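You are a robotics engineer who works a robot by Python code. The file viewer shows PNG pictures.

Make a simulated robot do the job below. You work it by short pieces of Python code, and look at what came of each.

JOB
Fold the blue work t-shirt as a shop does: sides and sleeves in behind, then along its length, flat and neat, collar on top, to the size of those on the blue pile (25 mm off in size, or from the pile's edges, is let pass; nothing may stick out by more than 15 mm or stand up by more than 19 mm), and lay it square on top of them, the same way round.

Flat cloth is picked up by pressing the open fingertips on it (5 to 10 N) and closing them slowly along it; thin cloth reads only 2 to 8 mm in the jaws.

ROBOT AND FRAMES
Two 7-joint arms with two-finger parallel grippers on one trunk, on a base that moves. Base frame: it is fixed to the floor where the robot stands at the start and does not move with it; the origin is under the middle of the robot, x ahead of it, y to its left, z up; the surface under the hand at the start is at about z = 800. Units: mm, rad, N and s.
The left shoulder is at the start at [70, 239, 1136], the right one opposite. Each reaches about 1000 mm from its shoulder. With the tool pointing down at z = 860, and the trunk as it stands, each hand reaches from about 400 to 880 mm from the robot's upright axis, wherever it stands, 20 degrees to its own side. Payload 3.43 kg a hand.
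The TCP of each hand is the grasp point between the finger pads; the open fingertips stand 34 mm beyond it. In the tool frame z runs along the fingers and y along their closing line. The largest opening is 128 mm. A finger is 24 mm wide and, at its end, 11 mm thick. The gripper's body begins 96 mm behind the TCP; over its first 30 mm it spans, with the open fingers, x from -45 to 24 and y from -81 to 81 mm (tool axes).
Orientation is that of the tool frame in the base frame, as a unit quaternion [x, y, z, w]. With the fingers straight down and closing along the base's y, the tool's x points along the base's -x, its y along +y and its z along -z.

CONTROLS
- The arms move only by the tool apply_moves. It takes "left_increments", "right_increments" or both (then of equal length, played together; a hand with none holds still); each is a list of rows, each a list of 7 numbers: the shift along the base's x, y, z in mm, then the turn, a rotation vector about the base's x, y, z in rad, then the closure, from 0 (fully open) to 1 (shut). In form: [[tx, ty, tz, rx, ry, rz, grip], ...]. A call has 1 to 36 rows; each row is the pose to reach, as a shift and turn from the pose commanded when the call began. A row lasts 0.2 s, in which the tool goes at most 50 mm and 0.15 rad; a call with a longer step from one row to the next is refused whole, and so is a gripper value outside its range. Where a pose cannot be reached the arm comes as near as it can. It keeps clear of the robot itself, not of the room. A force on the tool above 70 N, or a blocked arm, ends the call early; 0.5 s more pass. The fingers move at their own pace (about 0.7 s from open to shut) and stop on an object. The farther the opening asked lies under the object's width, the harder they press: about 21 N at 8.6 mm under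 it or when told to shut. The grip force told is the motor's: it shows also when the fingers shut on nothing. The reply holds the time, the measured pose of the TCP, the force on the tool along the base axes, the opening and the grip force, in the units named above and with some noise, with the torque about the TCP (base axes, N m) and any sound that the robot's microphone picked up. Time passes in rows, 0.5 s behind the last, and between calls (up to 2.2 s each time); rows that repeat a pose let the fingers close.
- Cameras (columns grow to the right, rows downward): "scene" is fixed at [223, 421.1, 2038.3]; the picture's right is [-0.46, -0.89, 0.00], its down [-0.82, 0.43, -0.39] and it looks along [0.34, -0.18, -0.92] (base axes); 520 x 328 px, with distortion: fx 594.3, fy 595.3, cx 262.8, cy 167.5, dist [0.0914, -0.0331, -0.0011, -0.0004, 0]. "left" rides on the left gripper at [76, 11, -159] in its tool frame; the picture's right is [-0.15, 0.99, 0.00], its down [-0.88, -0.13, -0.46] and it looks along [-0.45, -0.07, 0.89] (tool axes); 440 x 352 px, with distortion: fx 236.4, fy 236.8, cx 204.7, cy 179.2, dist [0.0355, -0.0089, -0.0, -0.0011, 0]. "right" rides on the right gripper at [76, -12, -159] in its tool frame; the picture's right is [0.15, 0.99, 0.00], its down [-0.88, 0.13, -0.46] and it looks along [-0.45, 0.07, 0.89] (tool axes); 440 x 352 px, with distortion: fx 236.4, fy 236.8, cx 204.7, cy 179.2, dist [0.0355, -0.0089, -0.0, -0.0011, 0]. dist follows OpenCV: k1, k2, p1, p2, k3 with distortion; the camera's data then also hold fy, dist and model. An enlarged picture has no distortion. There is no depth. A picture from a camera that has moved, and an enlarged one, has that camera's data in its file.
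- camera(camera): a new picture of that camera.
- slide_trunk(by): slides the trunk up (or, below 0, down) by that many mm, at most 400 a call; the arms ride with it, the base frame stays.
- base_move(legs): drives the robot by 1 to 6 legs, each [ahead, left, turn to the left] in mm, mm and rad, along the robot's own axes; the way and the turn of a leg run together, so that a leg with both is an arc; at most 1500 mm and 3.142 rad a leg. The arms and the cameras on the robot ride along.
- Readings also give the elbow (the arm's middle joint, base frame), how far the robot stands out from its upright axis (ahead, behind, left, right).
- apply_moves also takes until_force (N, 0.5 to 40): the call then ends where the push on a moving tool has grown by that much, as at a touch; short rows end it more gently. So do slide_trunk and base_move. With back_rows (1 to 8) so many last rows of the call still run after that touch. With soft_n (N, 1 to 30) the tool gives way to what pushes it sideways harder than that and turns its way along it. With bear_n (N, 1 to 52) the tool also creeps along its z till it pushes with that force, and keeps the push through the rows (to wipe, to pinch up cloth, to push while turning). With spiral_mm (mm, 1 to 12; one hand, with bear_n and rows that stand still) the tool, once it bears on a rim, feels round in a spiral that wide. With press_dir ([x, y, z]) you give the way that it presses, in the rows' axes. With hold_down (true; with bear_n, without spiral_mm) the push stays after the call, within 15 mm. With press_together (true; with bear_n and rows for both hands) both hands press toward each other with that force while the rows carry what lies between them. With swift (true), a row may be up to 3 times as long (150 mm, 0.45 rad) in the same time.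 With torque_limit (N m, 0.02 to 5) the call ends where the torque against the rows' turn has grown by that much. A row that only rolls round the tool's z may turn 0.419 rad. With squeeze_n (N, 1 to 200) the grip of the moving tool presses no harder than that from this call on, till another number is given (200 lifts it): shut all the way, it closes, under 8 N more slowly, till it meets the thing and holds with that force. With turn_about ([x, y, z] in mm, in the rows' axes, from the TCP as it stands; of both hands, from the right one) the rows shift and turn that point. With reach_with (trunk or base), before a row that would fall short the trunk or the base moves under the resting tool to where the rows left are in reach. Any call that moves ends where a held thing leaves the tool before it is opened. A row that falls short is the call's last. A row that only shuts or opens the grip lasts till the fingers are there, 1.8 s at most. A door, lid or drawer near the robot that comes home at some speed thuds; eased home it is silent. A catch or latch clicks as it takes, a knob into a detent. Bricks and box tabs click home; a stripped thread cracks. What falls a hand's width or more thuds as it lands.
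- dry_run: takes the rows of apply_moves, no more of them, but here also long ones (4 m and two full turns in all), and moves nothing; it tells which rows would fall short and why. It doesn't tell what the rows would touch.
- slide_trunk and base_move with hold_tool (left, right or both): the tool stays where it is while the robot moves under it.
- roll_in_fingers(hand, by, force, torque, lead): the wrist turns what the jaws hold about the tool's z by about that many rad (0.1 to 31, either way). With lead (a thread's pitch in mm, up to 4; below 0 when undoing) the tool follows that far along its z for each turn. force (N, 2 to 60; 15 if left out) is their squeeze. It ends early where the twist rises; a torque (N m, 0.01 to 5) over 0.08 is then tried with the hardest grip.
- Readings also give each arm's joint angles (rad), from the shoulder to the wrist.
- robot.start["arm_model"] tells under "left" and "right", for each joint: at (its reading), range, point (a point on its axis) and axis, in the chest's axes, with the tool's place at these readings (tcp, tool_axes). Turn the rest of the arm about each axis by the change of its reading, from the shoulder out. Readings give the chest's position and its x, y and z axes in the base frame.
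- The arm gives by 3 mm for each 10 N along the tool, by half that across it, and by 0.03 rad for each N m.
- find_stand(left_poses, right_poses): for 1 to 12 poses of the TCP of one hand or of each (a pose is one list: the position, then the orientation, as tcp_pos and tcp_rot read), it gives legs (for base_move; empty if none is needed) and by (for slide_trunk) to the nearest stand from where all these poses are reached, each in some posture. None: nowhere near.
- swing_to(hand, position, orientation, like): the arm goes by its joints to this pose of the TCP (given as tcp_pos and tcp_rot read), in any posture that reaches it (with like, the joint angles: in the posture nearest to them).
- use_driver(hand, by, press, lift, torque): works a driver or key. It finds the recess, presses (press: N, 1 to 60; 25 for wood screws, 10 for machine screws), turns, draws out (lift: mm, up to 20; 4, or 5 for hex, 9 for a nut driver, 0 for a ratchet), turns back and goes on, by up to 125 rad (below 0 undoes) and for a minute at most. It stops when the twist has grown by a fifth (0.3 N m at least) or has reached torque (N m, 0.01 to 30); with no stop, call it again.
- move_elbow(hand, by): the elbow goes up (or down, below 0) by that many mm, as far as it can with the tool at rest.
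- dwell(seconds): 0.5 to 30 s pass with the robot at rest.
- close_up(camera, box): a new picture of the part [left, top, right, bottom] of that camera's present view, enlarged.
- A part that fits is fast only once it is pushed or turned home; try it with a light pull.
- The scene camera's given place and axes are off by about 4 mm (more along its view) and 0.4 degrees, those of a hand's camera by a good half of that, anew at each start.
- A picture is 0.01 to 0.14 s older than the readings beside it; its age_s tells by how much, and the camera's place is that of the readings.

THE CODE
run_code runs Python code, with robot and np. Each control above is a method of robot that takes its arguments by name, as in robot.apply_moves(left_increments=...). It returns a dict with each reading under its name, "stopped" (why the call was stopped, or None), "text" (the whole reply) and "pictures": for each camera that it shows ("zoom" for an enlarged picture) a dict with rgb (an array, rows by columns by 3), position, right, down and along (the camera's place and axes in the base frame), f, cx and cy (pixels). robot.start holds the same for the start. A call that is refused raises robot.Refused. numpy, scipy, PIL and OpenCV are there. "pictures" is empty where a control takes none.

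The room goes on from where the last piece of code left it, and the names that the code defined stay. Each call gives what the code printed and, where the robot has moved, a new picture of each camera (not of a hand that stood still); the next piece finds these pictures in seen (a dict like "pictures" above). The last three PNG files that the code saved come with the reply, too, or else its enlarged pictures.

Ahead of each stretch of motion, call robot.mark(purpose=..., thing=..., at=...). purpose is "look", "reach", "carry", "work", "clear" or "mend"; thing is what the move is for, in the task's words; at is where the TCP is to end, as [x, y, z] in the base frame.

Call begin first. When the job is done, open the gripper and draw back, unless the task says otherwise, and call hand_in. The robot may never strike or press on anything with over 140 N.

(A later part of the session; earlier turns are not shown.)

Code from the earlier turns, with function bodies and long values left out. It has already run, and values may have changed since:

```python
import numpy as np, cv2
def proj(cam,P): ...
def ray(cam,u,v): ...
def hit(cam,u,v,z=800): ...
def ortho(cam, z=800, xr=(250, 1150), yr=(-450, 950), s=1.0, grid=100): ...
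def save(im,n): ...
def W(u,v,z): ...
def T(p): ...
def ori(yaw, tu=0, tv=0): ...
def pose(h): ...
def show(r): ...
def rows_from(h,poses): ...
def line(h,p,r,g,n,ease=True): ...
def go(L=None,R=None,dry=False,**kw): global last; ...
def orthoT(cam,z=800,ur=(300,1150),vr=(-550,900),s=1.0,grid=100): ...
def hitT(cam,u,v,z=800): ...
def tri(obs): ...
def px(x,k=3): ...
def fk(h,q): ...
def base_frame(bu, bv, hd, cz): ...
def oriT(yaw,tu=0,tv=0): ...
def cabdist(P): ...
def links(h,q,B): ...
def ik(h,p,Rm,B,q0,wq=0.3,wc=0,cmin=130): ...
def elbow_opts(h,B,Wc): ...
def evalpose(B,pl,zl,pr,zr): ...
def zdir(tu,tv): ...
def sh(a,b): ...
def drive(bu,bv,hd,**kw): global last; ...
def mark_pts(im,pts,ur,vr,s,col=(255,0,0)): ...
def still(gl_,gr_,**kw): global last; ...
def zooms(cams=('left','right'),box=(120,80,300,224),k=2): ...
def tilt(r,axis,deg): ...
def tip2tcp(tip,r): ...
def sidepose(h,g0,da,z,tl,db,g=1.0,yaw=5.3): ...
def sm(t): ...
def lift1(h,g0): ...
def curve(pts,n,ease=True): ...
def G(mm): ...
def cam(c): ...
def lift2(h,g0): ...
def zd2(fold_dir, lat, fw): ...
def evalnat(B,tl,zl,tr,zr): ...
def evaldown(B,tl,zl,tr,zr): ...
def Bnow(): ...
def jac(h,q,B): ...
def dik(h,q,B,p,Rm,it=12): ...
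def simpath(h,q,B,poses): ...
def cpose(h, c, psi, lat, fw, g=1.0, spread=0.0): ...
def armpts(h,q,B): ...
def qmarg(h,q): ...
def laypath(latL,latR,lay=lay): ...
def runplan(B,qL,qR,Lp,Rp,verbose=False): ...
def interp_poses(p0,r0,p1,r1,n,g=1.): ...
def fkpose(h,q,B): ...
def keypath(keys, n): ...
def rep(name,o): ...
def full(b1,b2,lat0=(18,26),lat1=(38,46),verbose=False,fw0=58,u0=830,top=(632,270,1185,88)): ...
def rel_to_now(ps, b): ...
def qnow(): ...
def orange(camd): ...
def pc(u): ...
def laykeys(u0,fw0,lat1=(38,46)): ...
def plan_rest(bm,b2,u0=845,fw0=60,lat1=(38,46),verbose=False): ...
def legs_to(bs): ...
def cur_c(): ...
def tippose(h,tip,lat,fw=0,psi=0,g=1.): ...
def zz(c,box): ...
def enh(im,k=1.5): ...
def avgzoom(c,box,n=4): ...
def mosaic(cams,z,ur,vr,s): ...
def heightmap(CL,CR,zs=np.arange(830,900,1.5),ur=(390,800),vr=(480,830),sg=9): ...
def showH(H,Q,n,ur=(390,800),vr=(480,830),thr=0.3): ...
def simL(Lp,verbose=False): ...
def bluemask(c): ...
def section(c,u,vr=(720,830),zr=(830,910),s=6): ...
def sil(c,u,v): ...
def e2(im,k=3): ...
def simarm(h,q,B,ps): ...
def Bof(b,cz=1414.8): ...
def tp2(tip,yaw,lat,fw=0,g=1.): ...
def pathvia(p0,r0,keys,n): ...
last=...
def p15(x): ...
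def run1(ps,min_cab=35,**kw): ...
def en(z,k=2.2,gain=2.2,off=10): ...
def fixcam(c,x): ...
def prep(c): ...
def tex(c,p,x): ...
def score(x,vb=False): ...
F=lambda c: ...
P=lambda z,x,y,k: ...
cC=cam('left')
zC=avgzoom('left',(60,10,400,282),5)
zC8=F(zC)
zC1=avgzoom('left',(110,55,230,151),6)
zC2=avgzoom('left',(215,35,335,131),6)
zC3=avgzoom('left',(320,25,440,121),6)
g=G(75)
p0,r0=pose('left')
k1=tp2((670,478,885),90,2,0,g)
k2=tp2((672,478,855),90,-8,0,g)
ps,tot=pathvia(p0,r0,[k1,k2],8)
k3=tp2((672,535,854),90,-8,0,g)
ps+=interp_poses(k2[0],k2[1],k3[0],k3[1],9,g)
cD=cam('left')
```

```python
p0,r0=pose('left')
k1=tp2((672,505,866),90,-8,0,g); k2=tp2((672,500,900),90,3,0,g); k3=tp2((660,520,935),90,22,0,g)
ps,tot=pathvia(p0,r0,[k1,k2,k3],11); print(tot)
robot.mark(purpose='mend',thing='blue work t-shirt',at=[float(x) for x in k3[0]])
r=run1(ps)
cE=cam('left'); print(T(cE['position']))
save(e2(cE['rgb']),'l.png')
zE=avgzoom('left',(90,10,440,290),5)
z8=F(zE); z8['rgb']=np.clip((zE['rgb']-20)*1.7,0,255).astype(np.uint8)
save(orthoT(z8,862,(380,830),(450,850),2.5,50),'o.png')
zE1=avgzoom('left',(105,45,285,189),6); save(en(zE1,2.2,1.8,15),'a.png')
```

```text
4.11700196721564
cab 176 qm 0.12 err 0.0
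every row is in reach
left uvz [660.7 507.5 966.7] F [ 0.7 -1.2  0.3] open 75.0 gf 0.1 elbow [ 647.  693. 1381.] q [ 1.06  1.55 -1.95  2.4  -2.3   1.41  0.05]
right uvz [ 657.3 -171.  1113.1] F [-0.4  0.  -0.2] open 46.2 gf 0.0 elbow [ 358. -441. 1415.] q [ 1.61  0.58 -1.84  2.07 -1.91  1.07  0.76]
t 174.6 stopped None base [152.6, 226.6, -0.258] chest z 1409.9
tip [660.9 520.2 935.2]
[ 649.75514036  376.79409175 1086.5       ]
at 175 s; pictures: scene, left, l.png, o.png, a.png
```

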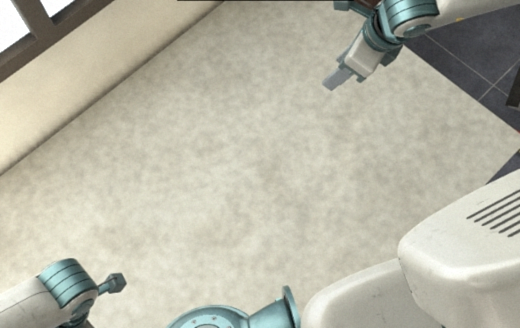

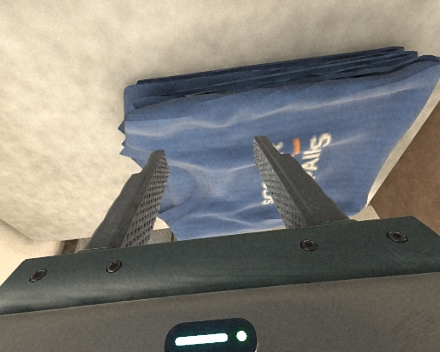

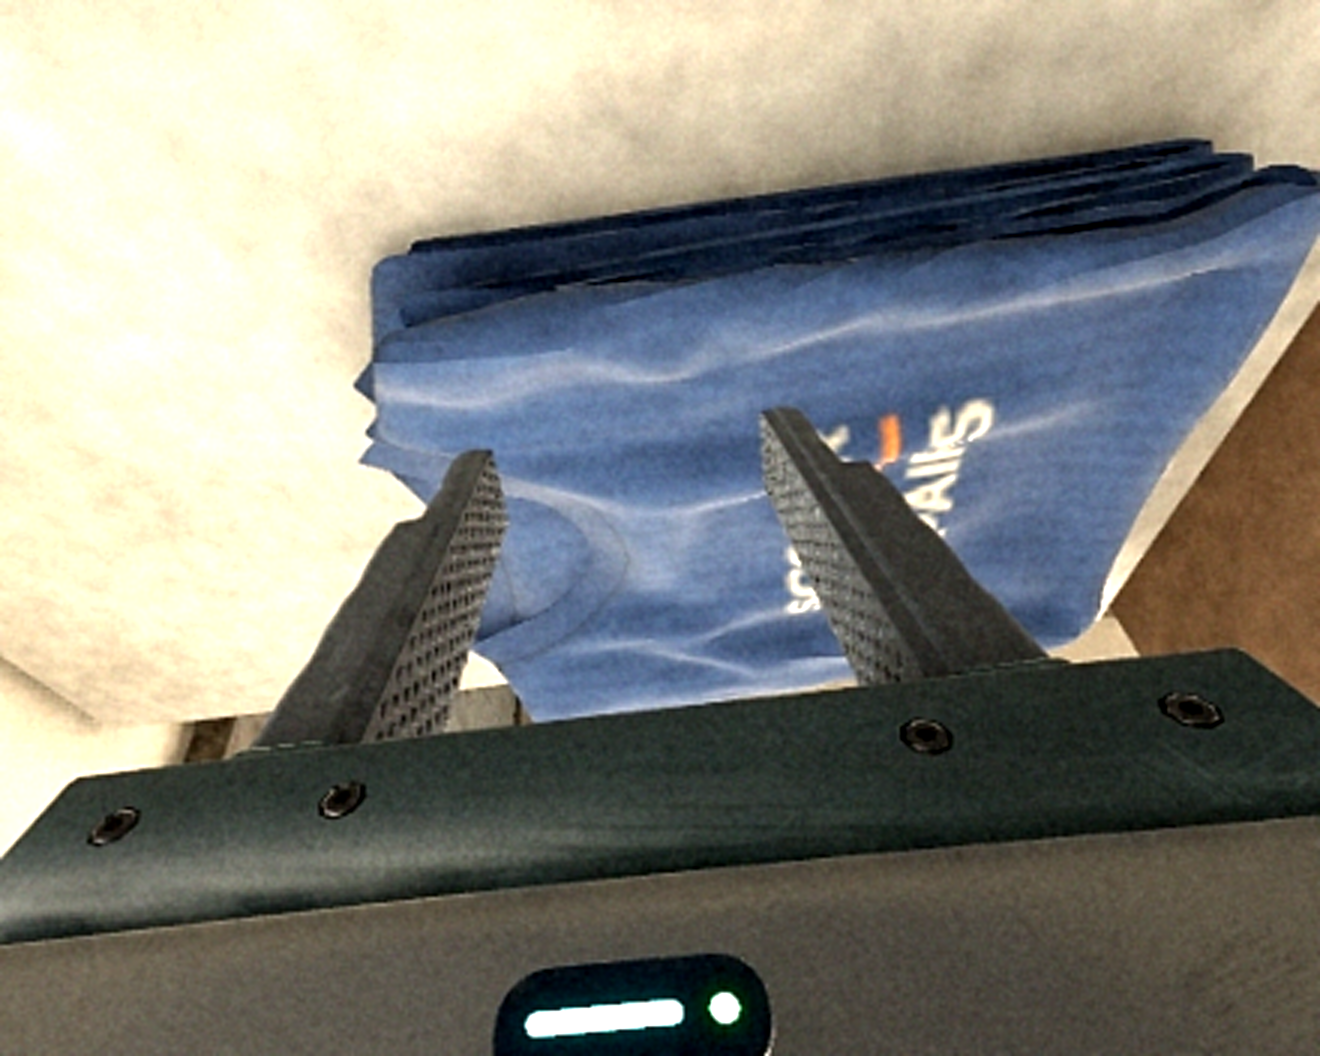

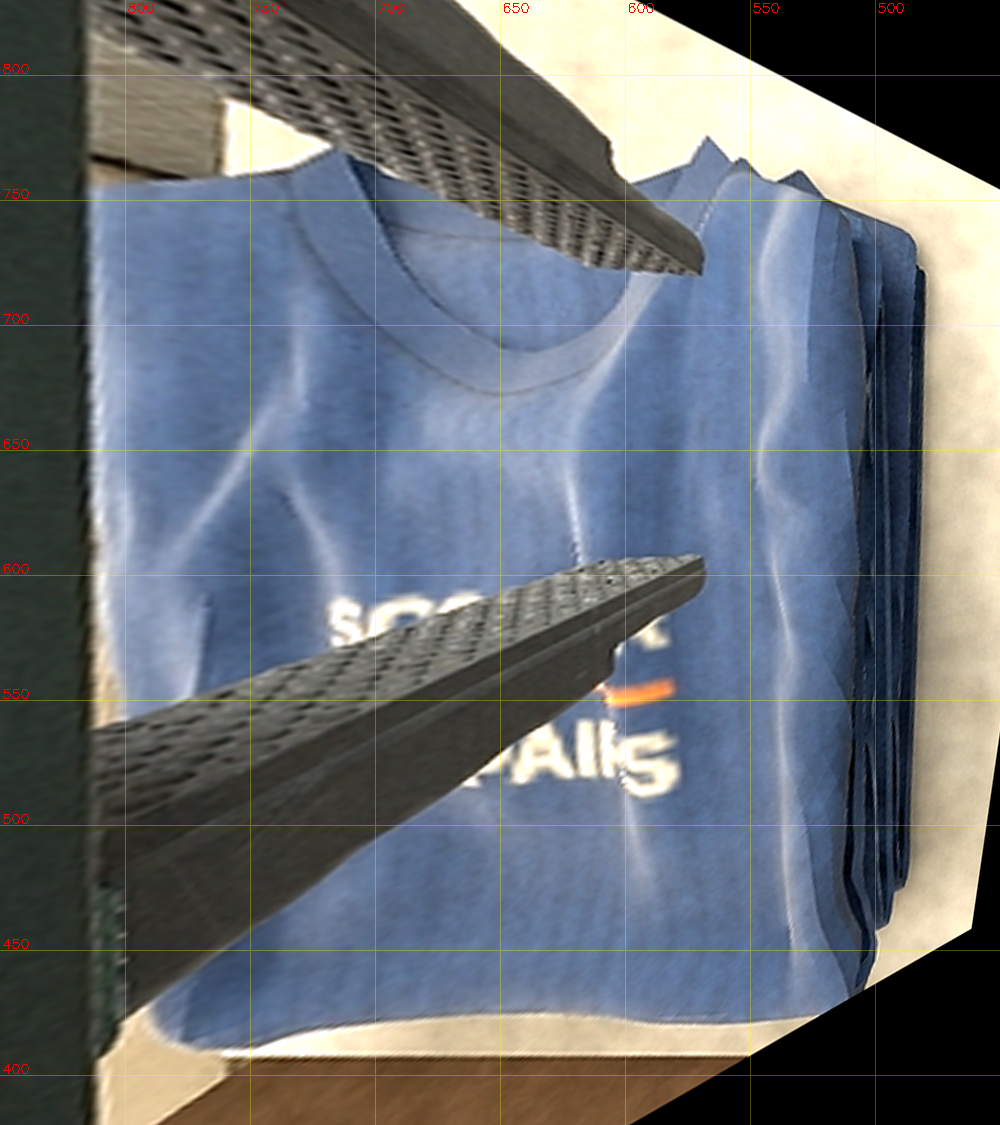

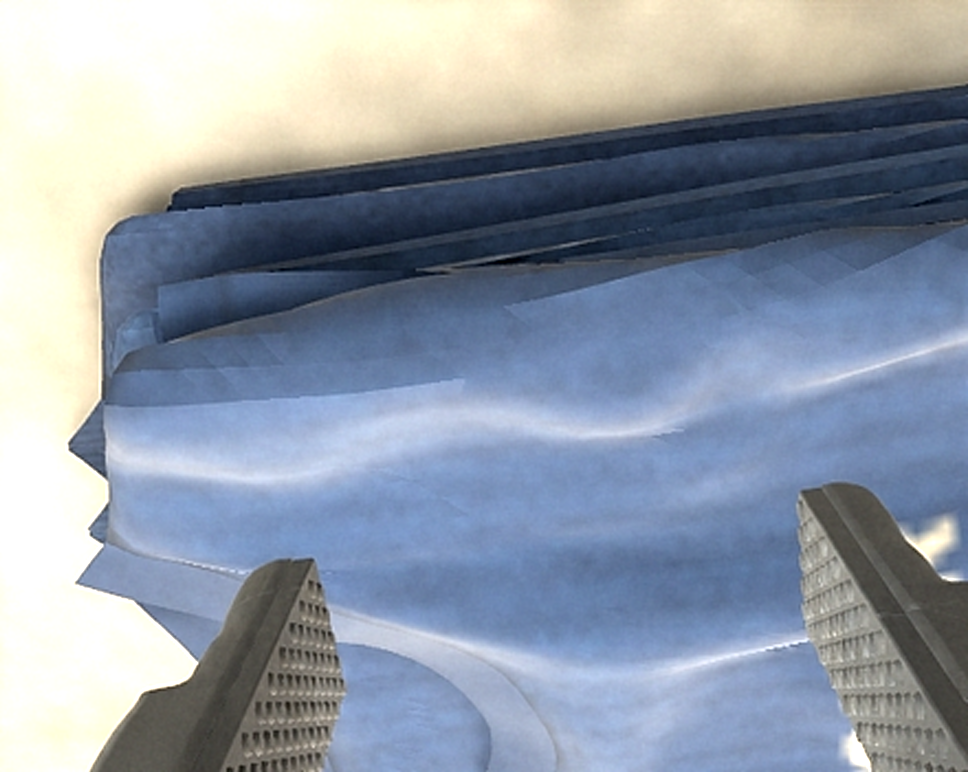

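```python
def tiles(boxes,n=6): return [F(avgzoom('left',b,n)) for b in boxes]
TE=tiles([(x,y,x+130,y+104) for x in (110,215,310) for y in (45,140)])
print(pose('left')[0], last['stopped'])
cE2=cam('left'); print(T(cE2['position']), np.abs(cE2['rgb'].astype(float)-cE['rgb']).mean())
```

```text
[483.5 678.5 966.7] None
[ 649.75514036  376.79409175 1086.5       ] 5.816606404958677
at 175 s; pictures: 349_zoom.png, 350_zoom.png, 351_zoom.png
```

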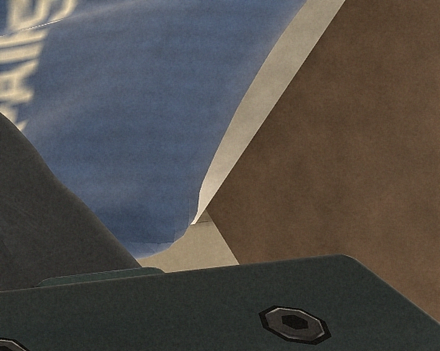

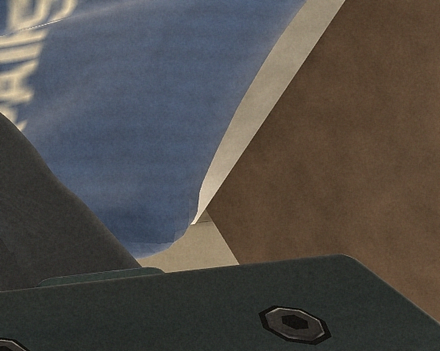

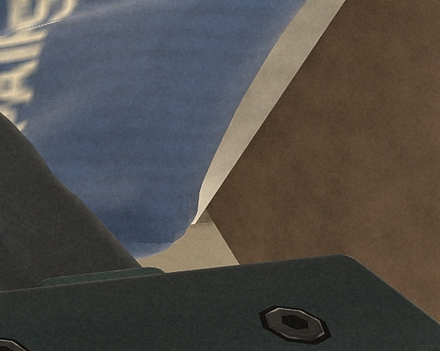

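```python
p0,r0=pose('left')
k3=tp2((688,524,905),90,3,0,g)
ps=interp_poses(p0,r0,k3[0],k3[1],5,g)
robot.mark(purpose='mend',thing='blue work t-shirt',at=[float(x) for x in k3[0]])
r=run1(ps)
cF=cam('left'); print(T(cF['position']))
TF=tiles([(x,y,x+130,y+104) for x in (110,215,310) for y in (60,150)])
H,Q,sc=heightmap(TE,TF,sg=7)
save(e2(cF['rgb']),'l.png')
showH(H,Q,'h.png',thr=0.3)
zF1=avgzoom('left',(110,100,270,228),6); save(en(zF1,2.2,1.8,15),'a.png')
```

```text
cab 175 qm 0.14 err 0.0
every row is in reach
left uvz [687.7 523.  938.7] F [0.3 0.5 0.1] open 75.0 gf 0.0 elbow [ 593.  726. 1417.] q [ 1.03  1.72 -1.96  2.23 -2.19  0.89 -0.27]
right uvz [ 657.3 -170.8 1113.1] F [-0.4  0.  -0.4] open 46.2 gf 0.1 elbow [ 358. -441. 1415.] q [ 1.61  0.58 -1.84  2.07 -1.91  1.07  0.76]
t 176.0 stopped None base [152.6, 226.6, -0.258] chest z 1409.9
tip [687.4 524.8 904.7]
[ 677.79668256  438.07314128 1094.7       ]
at 176 s; pictures: scene, left, l.png, h.png, a.png
```

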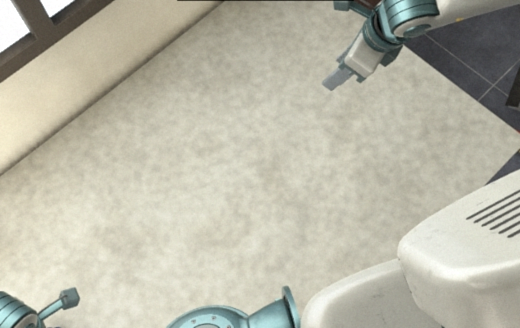

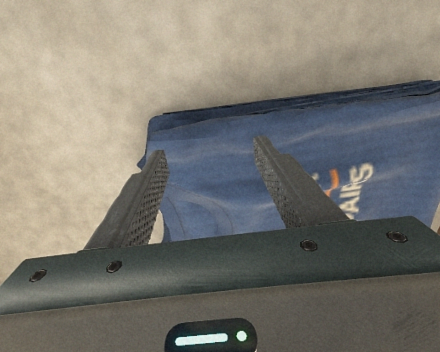

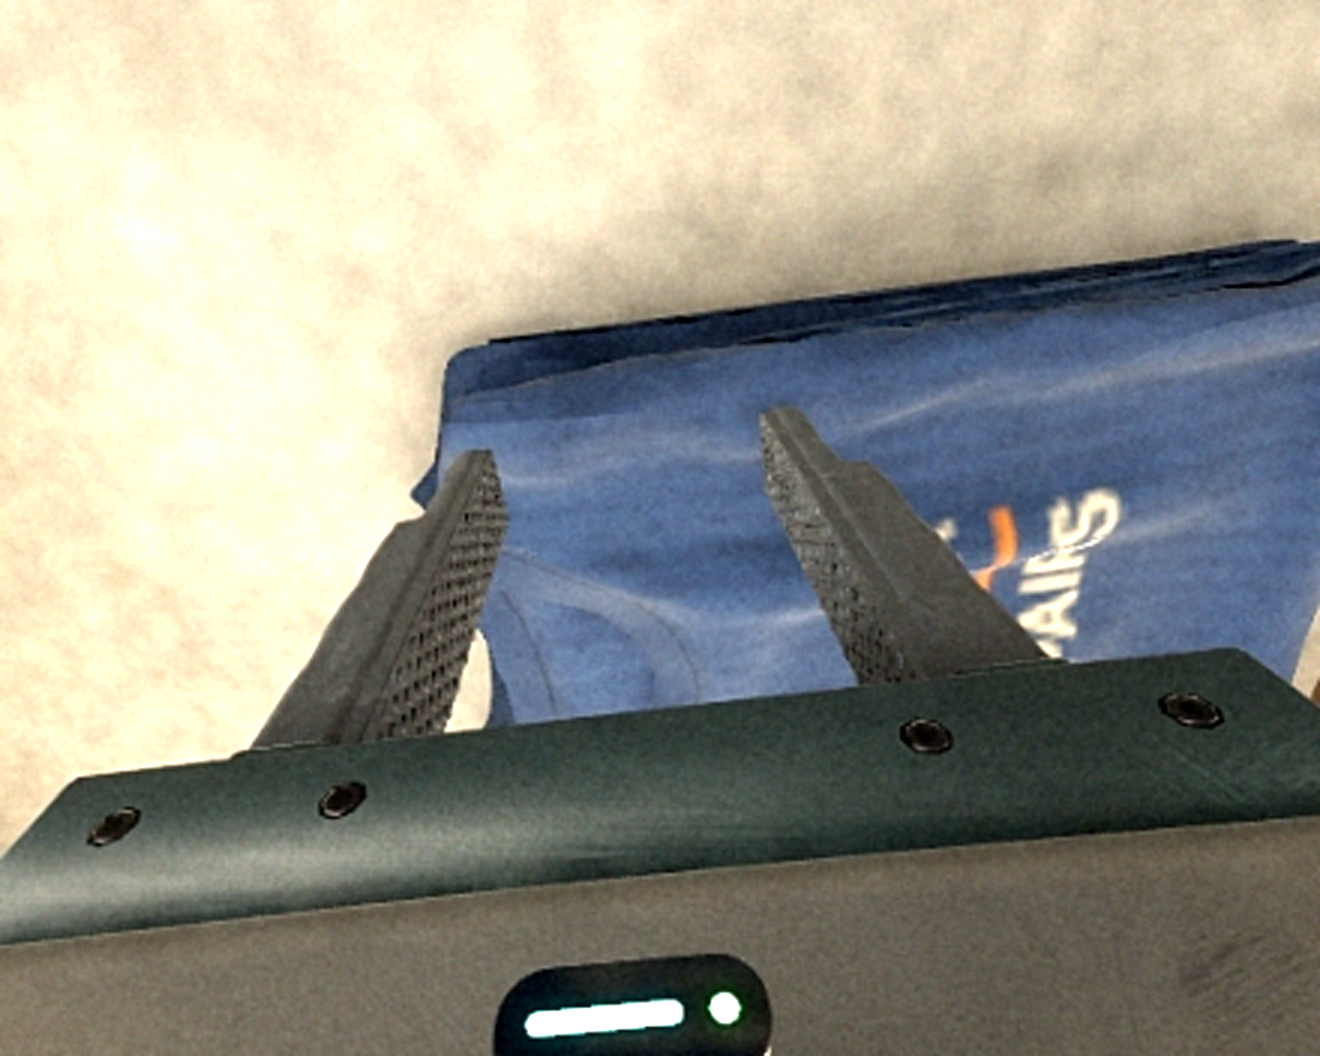

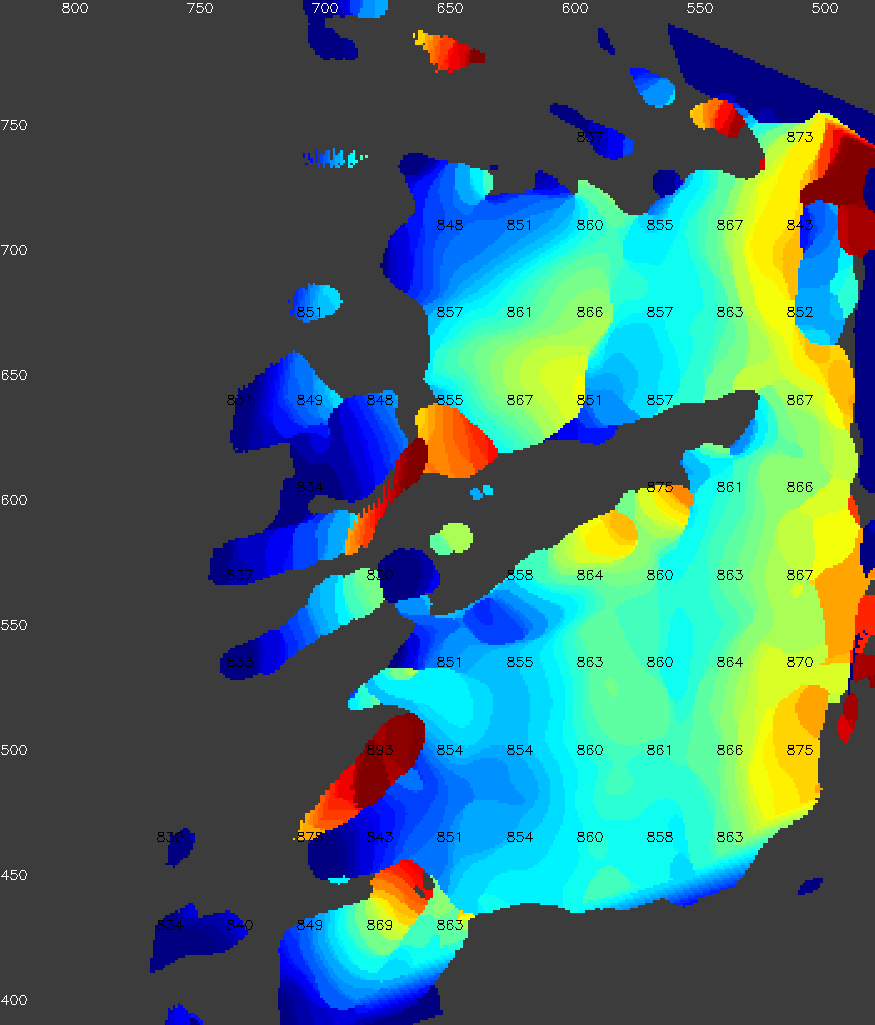

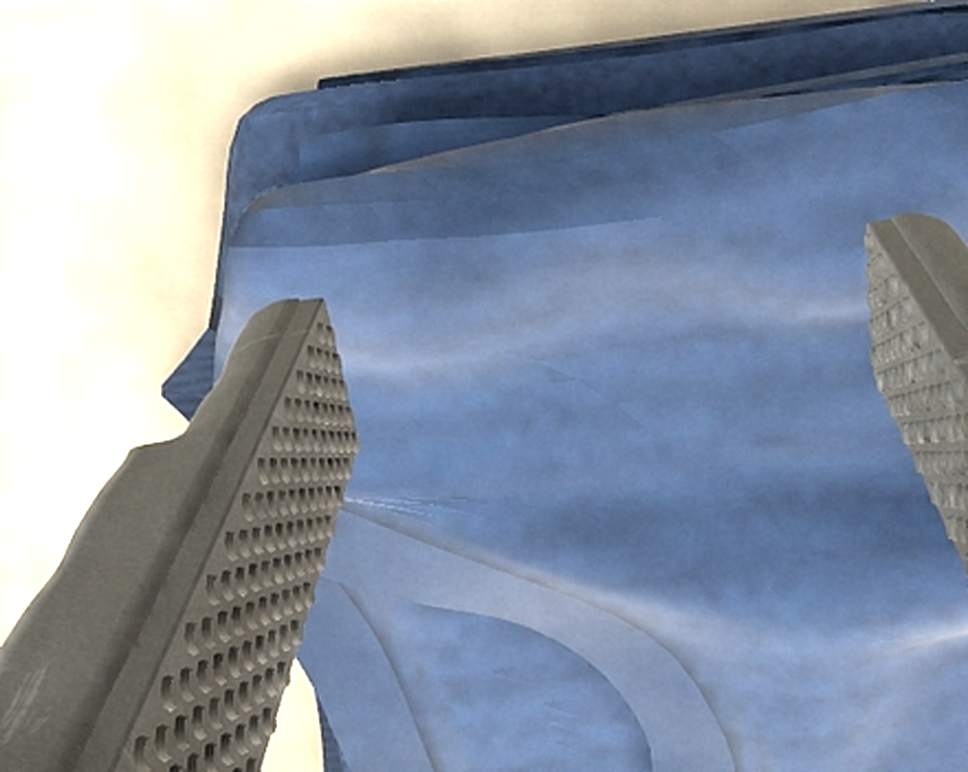

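```python
def pat(u,v,yaw,g,z0=884,lat=0,dv=0,f=7,n=5,zup=890,via=None):
    p0,r0=pose('left'); k=tp2((u,v,z0),yaw,lat,0,g)
    if via: ps,_=pathvia(p0,r0,via+[k],n)
    else: ps=interp_poses(p0,r0,k[0],k[1],n,g)
    k2=tp2((u,v+dv,843),yaw,lat,0,g)
    robot.mark(purpose='mend',thing='blue work t-shirt',at=[float(x) for x in k2[0]])
    run1(ps)
    m=int(np.ceil((z0-843)/4.5))
    ps=[(k[0]+(k2[0]-k[0])*i/m,k[1],g) for i in range(1,m+1)]
    r=go(ps,until_force=f); p,rr=pose('left'); print('pat tip',T(p+34*rr.apply([0,0,1])).round(1),r['stopped'])
    return r
g=G(42)
r=pat(709,519,90,g,884,0,4,n=3)
cG=cam('left'); save(e2(cG['rgb']),'l.png')
```

```text
cab 177 qm 0.32 err 0.0
every row is in reach
left uvz [709.1 518.9 918.2] F [ 1.2 -0.3  0.5] open 42.0 gf 0.1 elbow [ 607.  719. 1408.] q [ 1.02  1.68 -1.96  2.14 -2.16  0.78 -0.32]
right uvz [ 657.5 -170.8 1113.1] F [-0.4  0.1 -0.3] open 46.2 gf 0.0 elbow [ 358. -441. 1415.] q [ 1.61  0.58 -1.84  2.07 -1.91  1.07  0.76]
t 177.1 stopped None base [152.6, 226.6, -0.258] chest z 1409.9
tip [709.3 518.8 884.2]
left uvz [708.7 522.1 883.4] F [ 1.  -0.8  5.2] open 42.0 gf 0.1 elbow [ 627.  707. 1391.] q [ 0.97  1.61 -2.    2.06 -2.21  0.71 -0.27]
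right uvz [ 657.6 -170.6 1112.9] F [-0.1  0.1  0. ] open 46.2 gf 0.0 elbow [ 358. -440. 1415.] q [ 1.61  0.58 -1.84  2.07 -1.91  1.07  0.76]
t 179.8 stopped stopped in row 10 (left hand): the force on the tool changed by as much as was asked; the commanded pose now lies on the row's line, as far along as the tool got base [152.6, 226.6, -0.258] chest z 1409.9
pat tip [708.6 522.2 849.4] stopped in row 10 (left hand): the force on the tool changed by as much as was asked; the commanded pose now lies on the row's line, as far along as the tool got
at 180 s; pictures: scene, left, l.png
```

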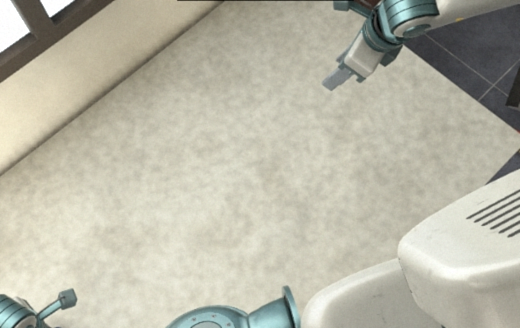

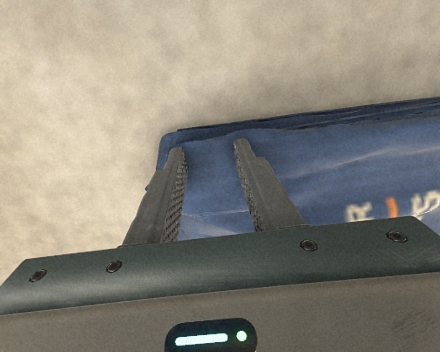

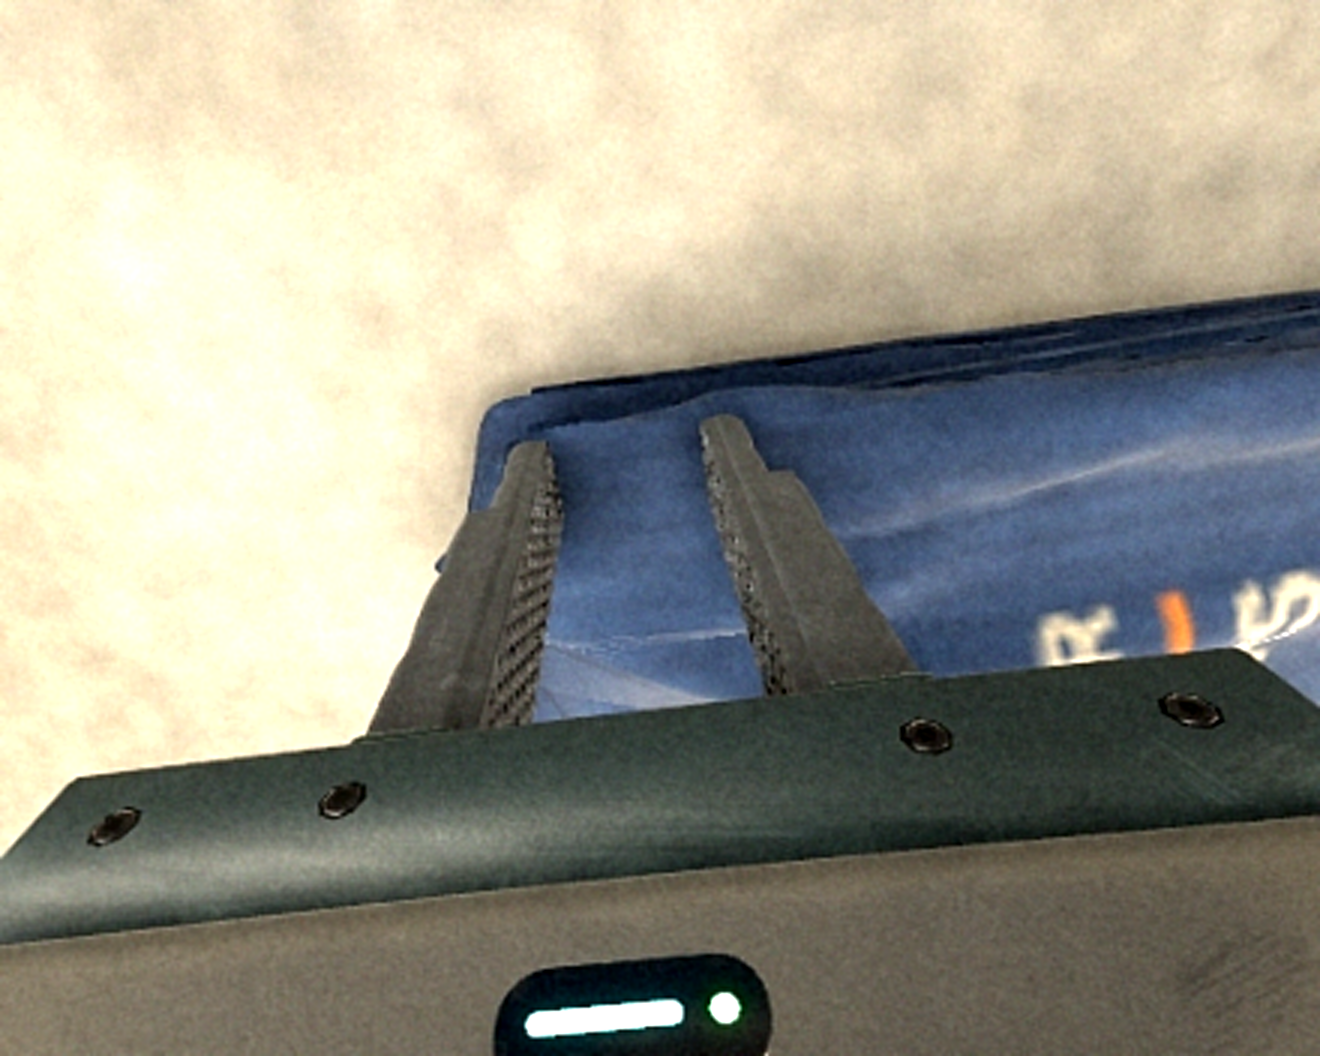

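```python
p0,r0=pose('left')
k1=tp2((708,522,885),90,0,0,g); k3=tp2((600,521,905),90,3,0,g)
ps,tot=pathvia(p0,r0,[k1,k3],7)
robot.mark(purpose='mend',thing='blue work t-shirt',at=[float(x) for x in k3[0]])
r=run1(ps)
cH=cam('left'); print(T(cH['position'])); save(e2(cH['rgb']),'l.png')
TH1=tiles([(x,y,x+130,y+104) for x in (20,120,220,310) for y in (70,160)])
zH=avgzoom('left',(10,30,400,342),5)
z8=F(zH); z8['rgb']=np.clip((zH['rgb']-20)*1.7,0,255).astype(np.uint8)
save(orthoT(z8,858,(380,830),(450,700),2.5,50),'o.png')
```

```text
cab 167 qm 0.11 err 0.0
every row is in reach
left uvz [600.4 519.4 938.4] F [0.8 0.5 0.4] open 42.0 gf 0.1 elbow [ 582.  731. 1426.] q [ 0.92  1.75 -2.07  2.41 -2.55  0.86  0.02]
right uvz [ 657.1 -170.8 1113.3] F [-0.2 -0.1 -0.3] open 46.2 gf 0.2 elbow [ 358. -441. 1416.] q [ 1.61  0.58 -1.84  2.07 -1.91  1.07  0.76]
t 181.9 stopped None base [152.6, 226.6, -0.258] chest z 1409.9
tip [600.6 520.9 904.4]
[ 588.88475418  435.24489232 1094.6       ]
at 182 s; pictures: scene, left, l.png, o.png
```

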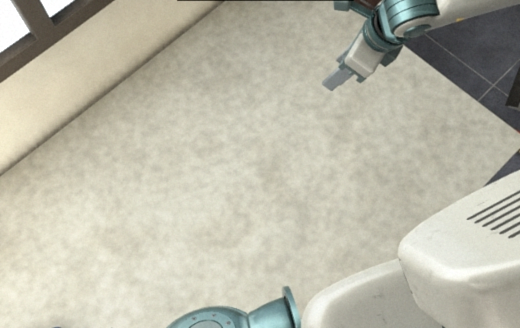

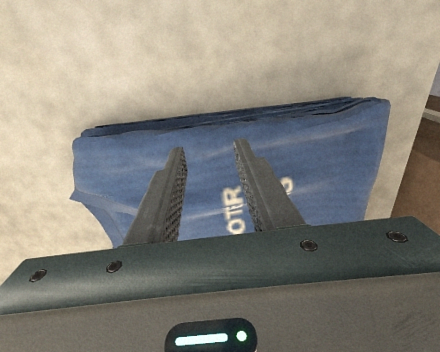

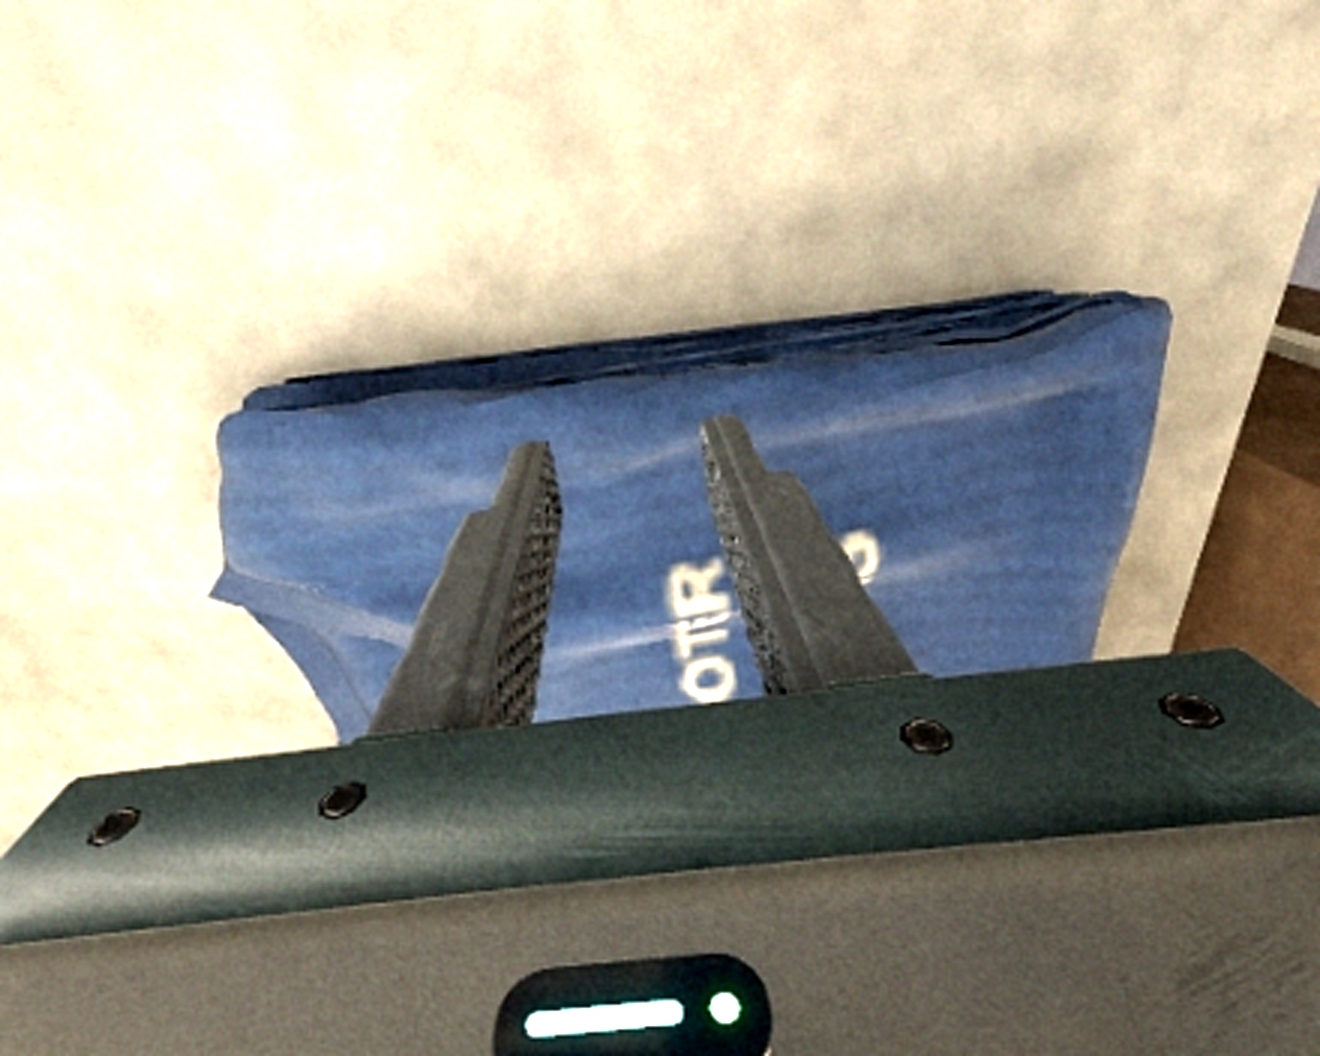

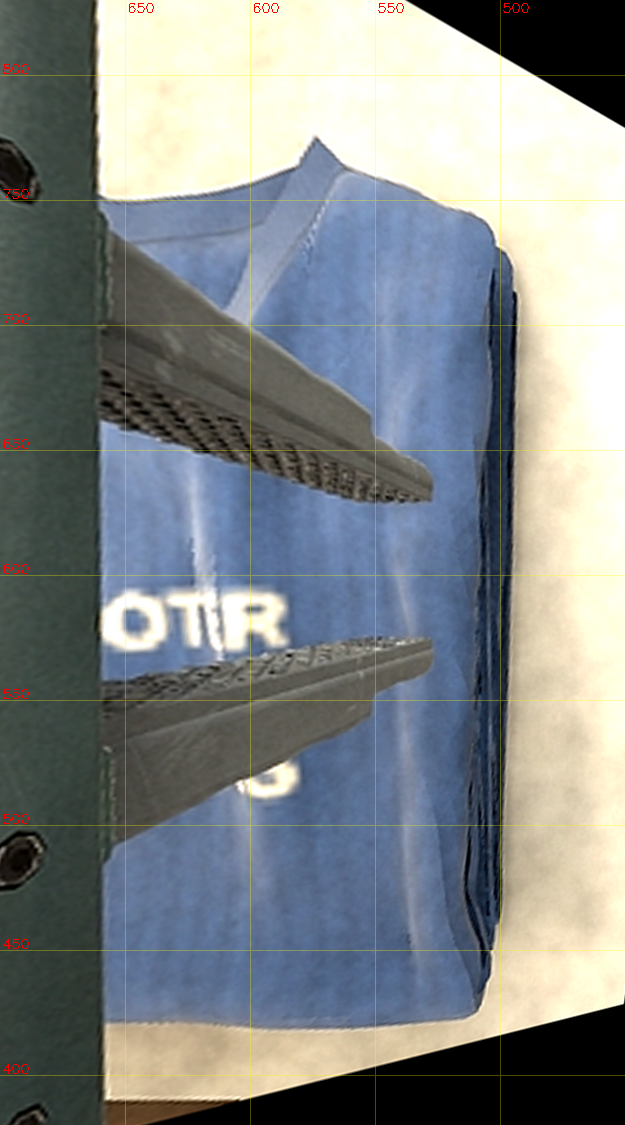

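```python
g=G(32)
r=pat(500,522,90,g,884,0,0,n=5)
cG=cam('left'); save(e2(cG['rgb']),'l.png')
```

```text
cab 153 qm 0.03 err 17.0
left hand would fall short: row 4, 5 (row 4: joint 3, 5 at its end (1 is at the shoulder); short by 8.0 mm and 0.0 rad; another posture of the arm reaches the last pose; with reach_with the robot looks for a place from which the rows are in reach)
Traceback (most recent call last):
  File "code89", line 2, in <module>
    r=pat(500,522,90,g,884,0,0,n=5)
  File "code87", line 7, in pat
    run1(ps)
    ~~~~^^^^
  File "code70", line 8, in run1
    raise RuntimeError('not run')
RuntimeError: not run
at 182 s; pictures: scene
```

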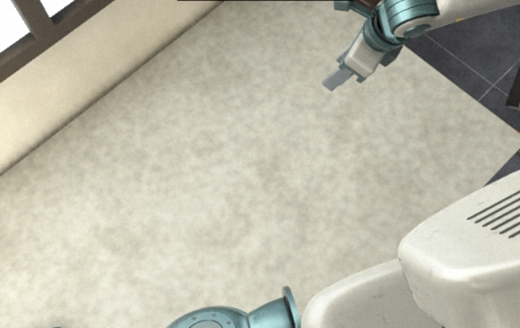

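```python
p0,r0=pose('left')
for yaw,lat,fw in [(90,0,-6),(90,-8,0),(90,-8,-6),(90,-10,-10),(90,-15,0),(100,-10,-5),(180,0,0),(180,-10,-5),(180,0,-15)]:
    k=tp2((500,522,884),yaw,lat,fw,g); k2=tp2((500,522,845),yaw,lat,fw,g)
    ps=interp_poses(p0,r0,k[0],k[1],5 if yaw<120 else 16,g)+interp_poses(k[0],k[1],k2[0],k2[1],3,g)
    o,q=simarm('left',qnow()[0],Bnow(),ps); print(yaw,lat,fw,'cab %.0f qm %.2f err %.1f'%(o[:,0].min(),o[:,1].min(),o[:,2].max()),np.round(q,2),end=' ')
    go(ps,dry=True)
```

```text
90 0 -6 cab 168 qm 0.03 err 6.2 [ 1.06  1.59 -2.54  2.34 -2.83  0.72  0.31] left hand would fall short: row 8 (row 8: joint 3, 5 at its end (1 is at the shoulder); short by 7.0 mm and 0.0 rad; another posture of the arm reaches the last pose; with reach_with the robot looks for a place from which the rows are in reach)
90 -8 0 cab 133 qm 0.03 err 31.0 [ 1.09  1.75 -2.54  2.3  -2.83  0.5   0.15] left hand would fall short: row 5, 6, 7, 8 (row 5: joint 3, 5 at its end (1 is at the shoulder); short by 16.0 mm and 0.017 rad; another posture of the arm reaches the last pose; with reach_with the robot looks for a place from which the rows are in reach)
90 -8 -6 cab 159 qm 0.03 err 7.0 [ 1.06  1.68 -2.54  2.27 -2.83  0.49  0.21] left hand would fall short: row 8 (row 8: joint 3, 5 at its end (1 is at the shoulder); short by 8.0 mm and 0.0 rad; another posture of the arm reaches the last pose; with reach_with the robot looks for a place from which the rows are in reach)
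90 -10 -10 cab 161 qm 0.12 err 0.0 [ 0.9   1.66 -2.38  2.23 -2.71  0.4   0.13] every row is in reach
90 -15 0 cab 124 qm 0.03 err 30.1 [ 1.07  1.8  -2.54  2.23 -2.83  0.3   0.09] left hand would fall short: row 5, 6, 7, 8 (row 5: joint 3, 5 at its end (1 is at the shoulder); short by 9.0 mm and 0.017 rad; another posture of the arm reaches the last pose; with reach_with the robot looks for a place from which the rows are in reach)
100 -10 -5 cab 153 qm 0.03 err 11.1 [ 1.06  1.71 -2.54  2.26 -2.83  0.43  0.36] left hand would fall short: row 8 (row 8: joint 3, 5 at its end (1 is at the shoulder); short by 13.0 mm and 0.0 rad; another posture of the arm reaches the last pose; with reach_with the robot looks for a place from which the rows are in reach)
180 0 0 cab 153 qm 0.03 err 32.3 [ 1.09  1.64 -2.54  2.36 -2.83  0.74  1.84] left hand would fall short: row 13, 14, 15, 16, 17, 18, 19 (row 13: joint 3, 5 at its end (1 is at the shoulder); short by 5.0 mm and 0.052 rad; another posture of the arm reaches the last pose; with reach_with the robot looks for a place from which the rows are in reach)
180 -10 -5 cab 132 qm 0.03 err 11.1 [ 1.06  1.71 -2.54  2.26 -2.83  0.43  1.75] left hand would fall short: row 19 (row 19: joint 3, 5 at its end (1 is at the shoulder); short by 13.0 mm and 0.0 rad; another posture of the arm reaches the last pose; with reach_with the robot looks for a place from which the rows are in reach)
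180 0 -15 cab 168 qm 0.11 err 0.2 [ 0.99  1.59 -2.38  2.27 -2.45  0.67  1.58] every row is in reach
at 182 s; pictures: scene
```

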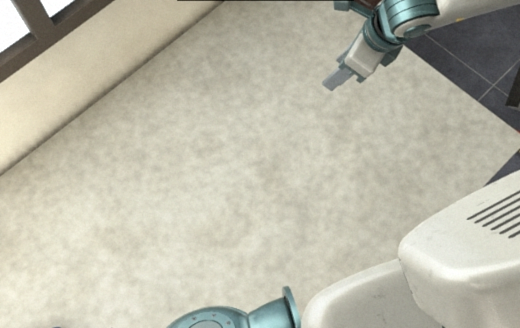

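```python
def pat(u,v,yaw,g,z0=884,lat=0,dv=0,f=7,n=5,fw=0,via=None):
    p0,r0=pose('left'); k=tp2((u,v,z0),yaw,lat,fw,g)
    if via: ps,_=pathvia(p0,r0,via+[k],n)
    else: ps=interp_poses(p0,r0,k[0],k[1],n,g)
    k2=tp2((u,v+dv,843),yaw,lat,fw,g)
    m=int(np.ceil((z0-843)/4.5))
    ps2=[(k[0]+(k2[0]-k[0])*i/m,k[1],g) for i in range(1,m+1)]
    if len(ps)+len(ps2)<=36:
        d=go(ps+ps2,dry=True); assert 'every row' in d['text']
    robot.mark(purpose='mend',thing='blue work t-shirt',at=[float(x) for x in k2[0]])
    run1(ps)
    r=go(ps2,until_force=f); p,rr=pose('left'); print('pat tip',T(p+34*rr.apply([0,0,1])).round(1))
    return r
g=G(20)
r=pat(503,522,90,g,886,-6,0,n=5,fw=-11)
cG=cam('left'); save(e2(cG['rgb']),'l.png')
```

```text
every row is in reach
cab 165 qm 0.12 err 0.0
every row is in reach
left uvz [509.1 526.  919.7] F [1.  1.8 0.6] open 20.0 gf 0.1 elbow [ 574.  734. 1432.] q [ 0.86  1.76 -2.23  2.36 -2.5   0.58 -0.08]
right uvz [ 656.9 -170.7 1113.3] F [-0.1  0.  -0.2] open 46.2 gf 0.0 elbow [ 358. -441. 1416.] q [ 1.61  0.58 -1.84  2.07 -1.91  1.07  0.76]
t 183.5 stopped None base [152.6, 226.6, -0.258] chest z 1410.2
tip [502.6 522.5 886.5]
left uvz [509.7 525.3 885.5] F [1.  1.3 4.3] open 19.8 gf 0.0 elbow [ 606.  719. 1403.] q [ 0.8   1.65 -2.25  2.28 -2.64  0.52  0.1 ]
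right uvz [ 657.1 -170.4 1113.2] F [ 0.   0.  -0.4] open 46.2 gf 0.1 elbow [ 358. -440. 1416.] q [ 1.61  0.58 -1.84  2.07 -1.92  1.07  0.76]
t 186.1 stopped stopped in row 10 (left hand): the force on the tool changed by as much as was asked; the commanded pose now lies on the row's line, as far along as the tool got base [152.6, 226.6, -0.258] chest z 1411.6
pat tip [503.2 521.9 852.3]
at 186 s; pictures: scene, left, l.png
```

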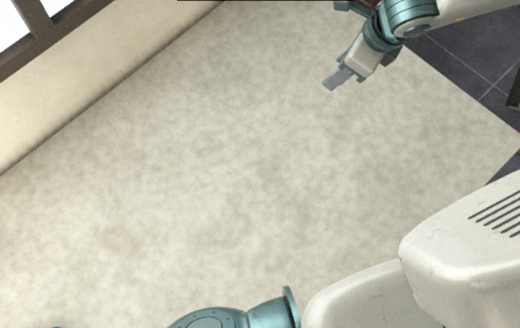

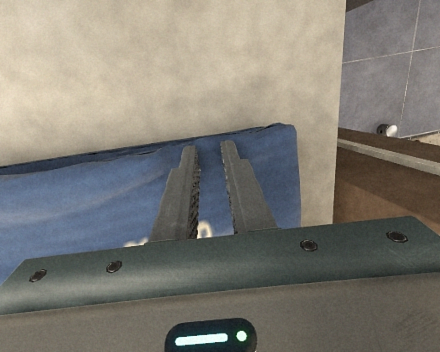

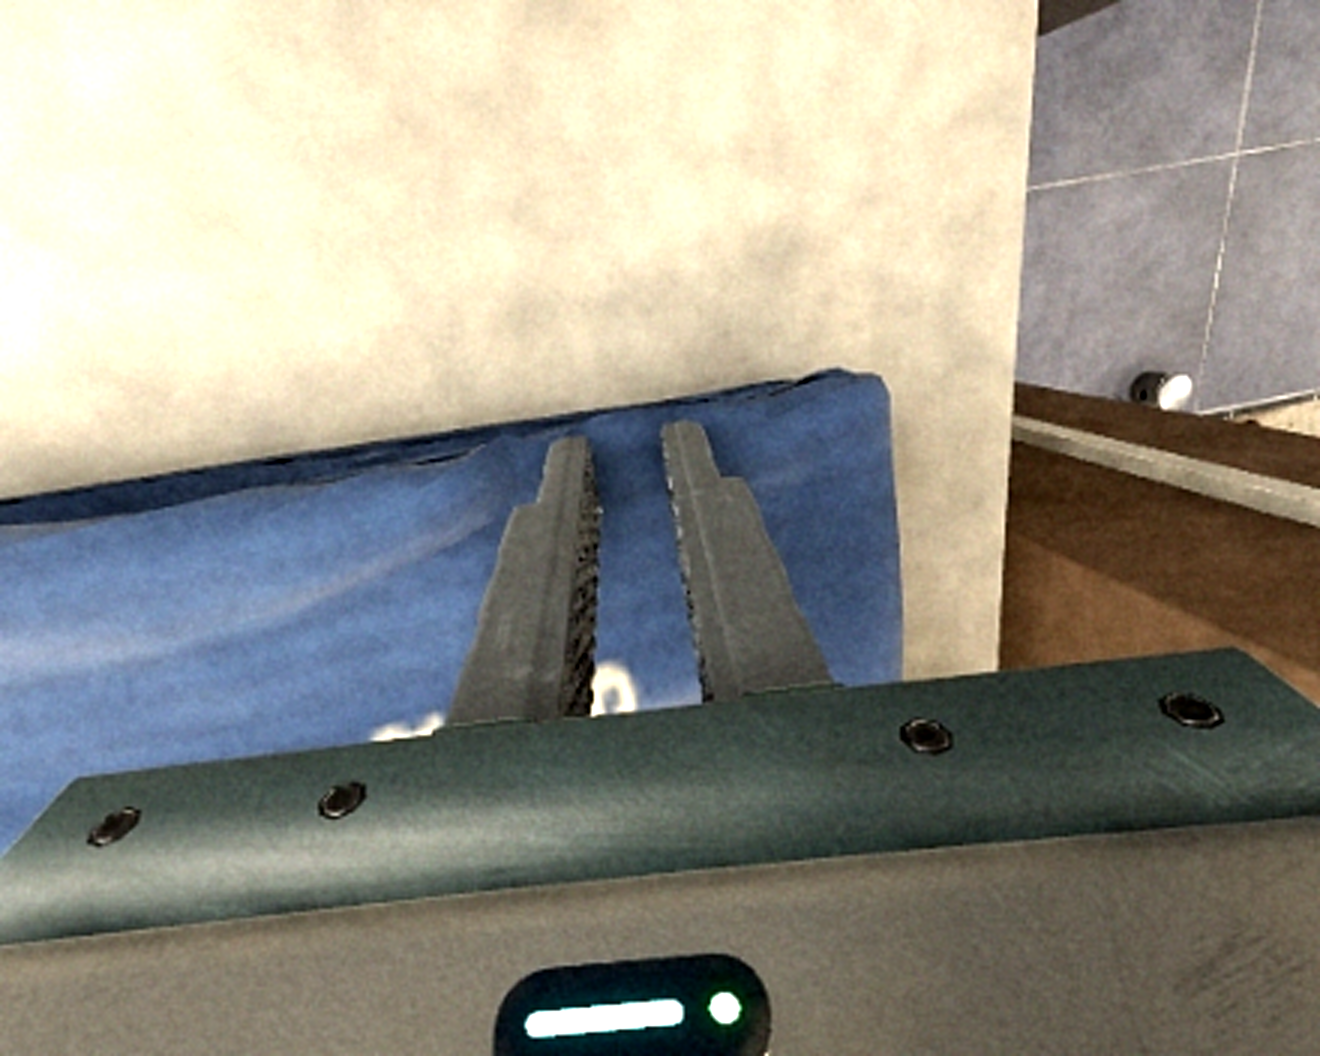

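```python
p0,r0=pose('left')
k1=tp2((503,522,890),90,-6,-11,g); k3=tp2((590,610,990),90,-3,-5,g)
ps,tot=pathvia(p0,r0,[k1,k3],9)
robot.mark(purpose='mend',thing='blue work t-shirt',at=[float(x) for x in k3[0]])
r=run1(ps)
cI=cam('left'); print(T(cI['position'])); save(e2(cI['rgb']),'l.png')
TI=tiles([(x,y,x+120,y+96) for x in (40,140,240) for y in (15,90,165)])
```

```text
cab 135 qm 0.08 err 0.0
every row is in reach
left uvz [ 592.9  611.8 1022.5] F [0.1 0.5 0.2] open 20.0 gf 0.1 elbow [ 530.  718. 1573.] q [ 0.46  2.08 -1.69  2.3  -1.9   0.43 -0.68]
right uvz [ 657.  -170.7 1113.3] F [-0.2  0.1 -0.2] open 46.2 gf 0.2 elbow [ 358. -441. 1416.] q [ 1.61  0.58 -1.84  2.07 -1.92  1.07  0.76]
t 189.0 stopped None base [152.6, 226.6, -0.258] chest z 1411.7
tip [589.9 609.9 988.7]
[ 596.38029506  543.90117086 1187.        ]
at 189 s; pictures: scene, left, l.png
```

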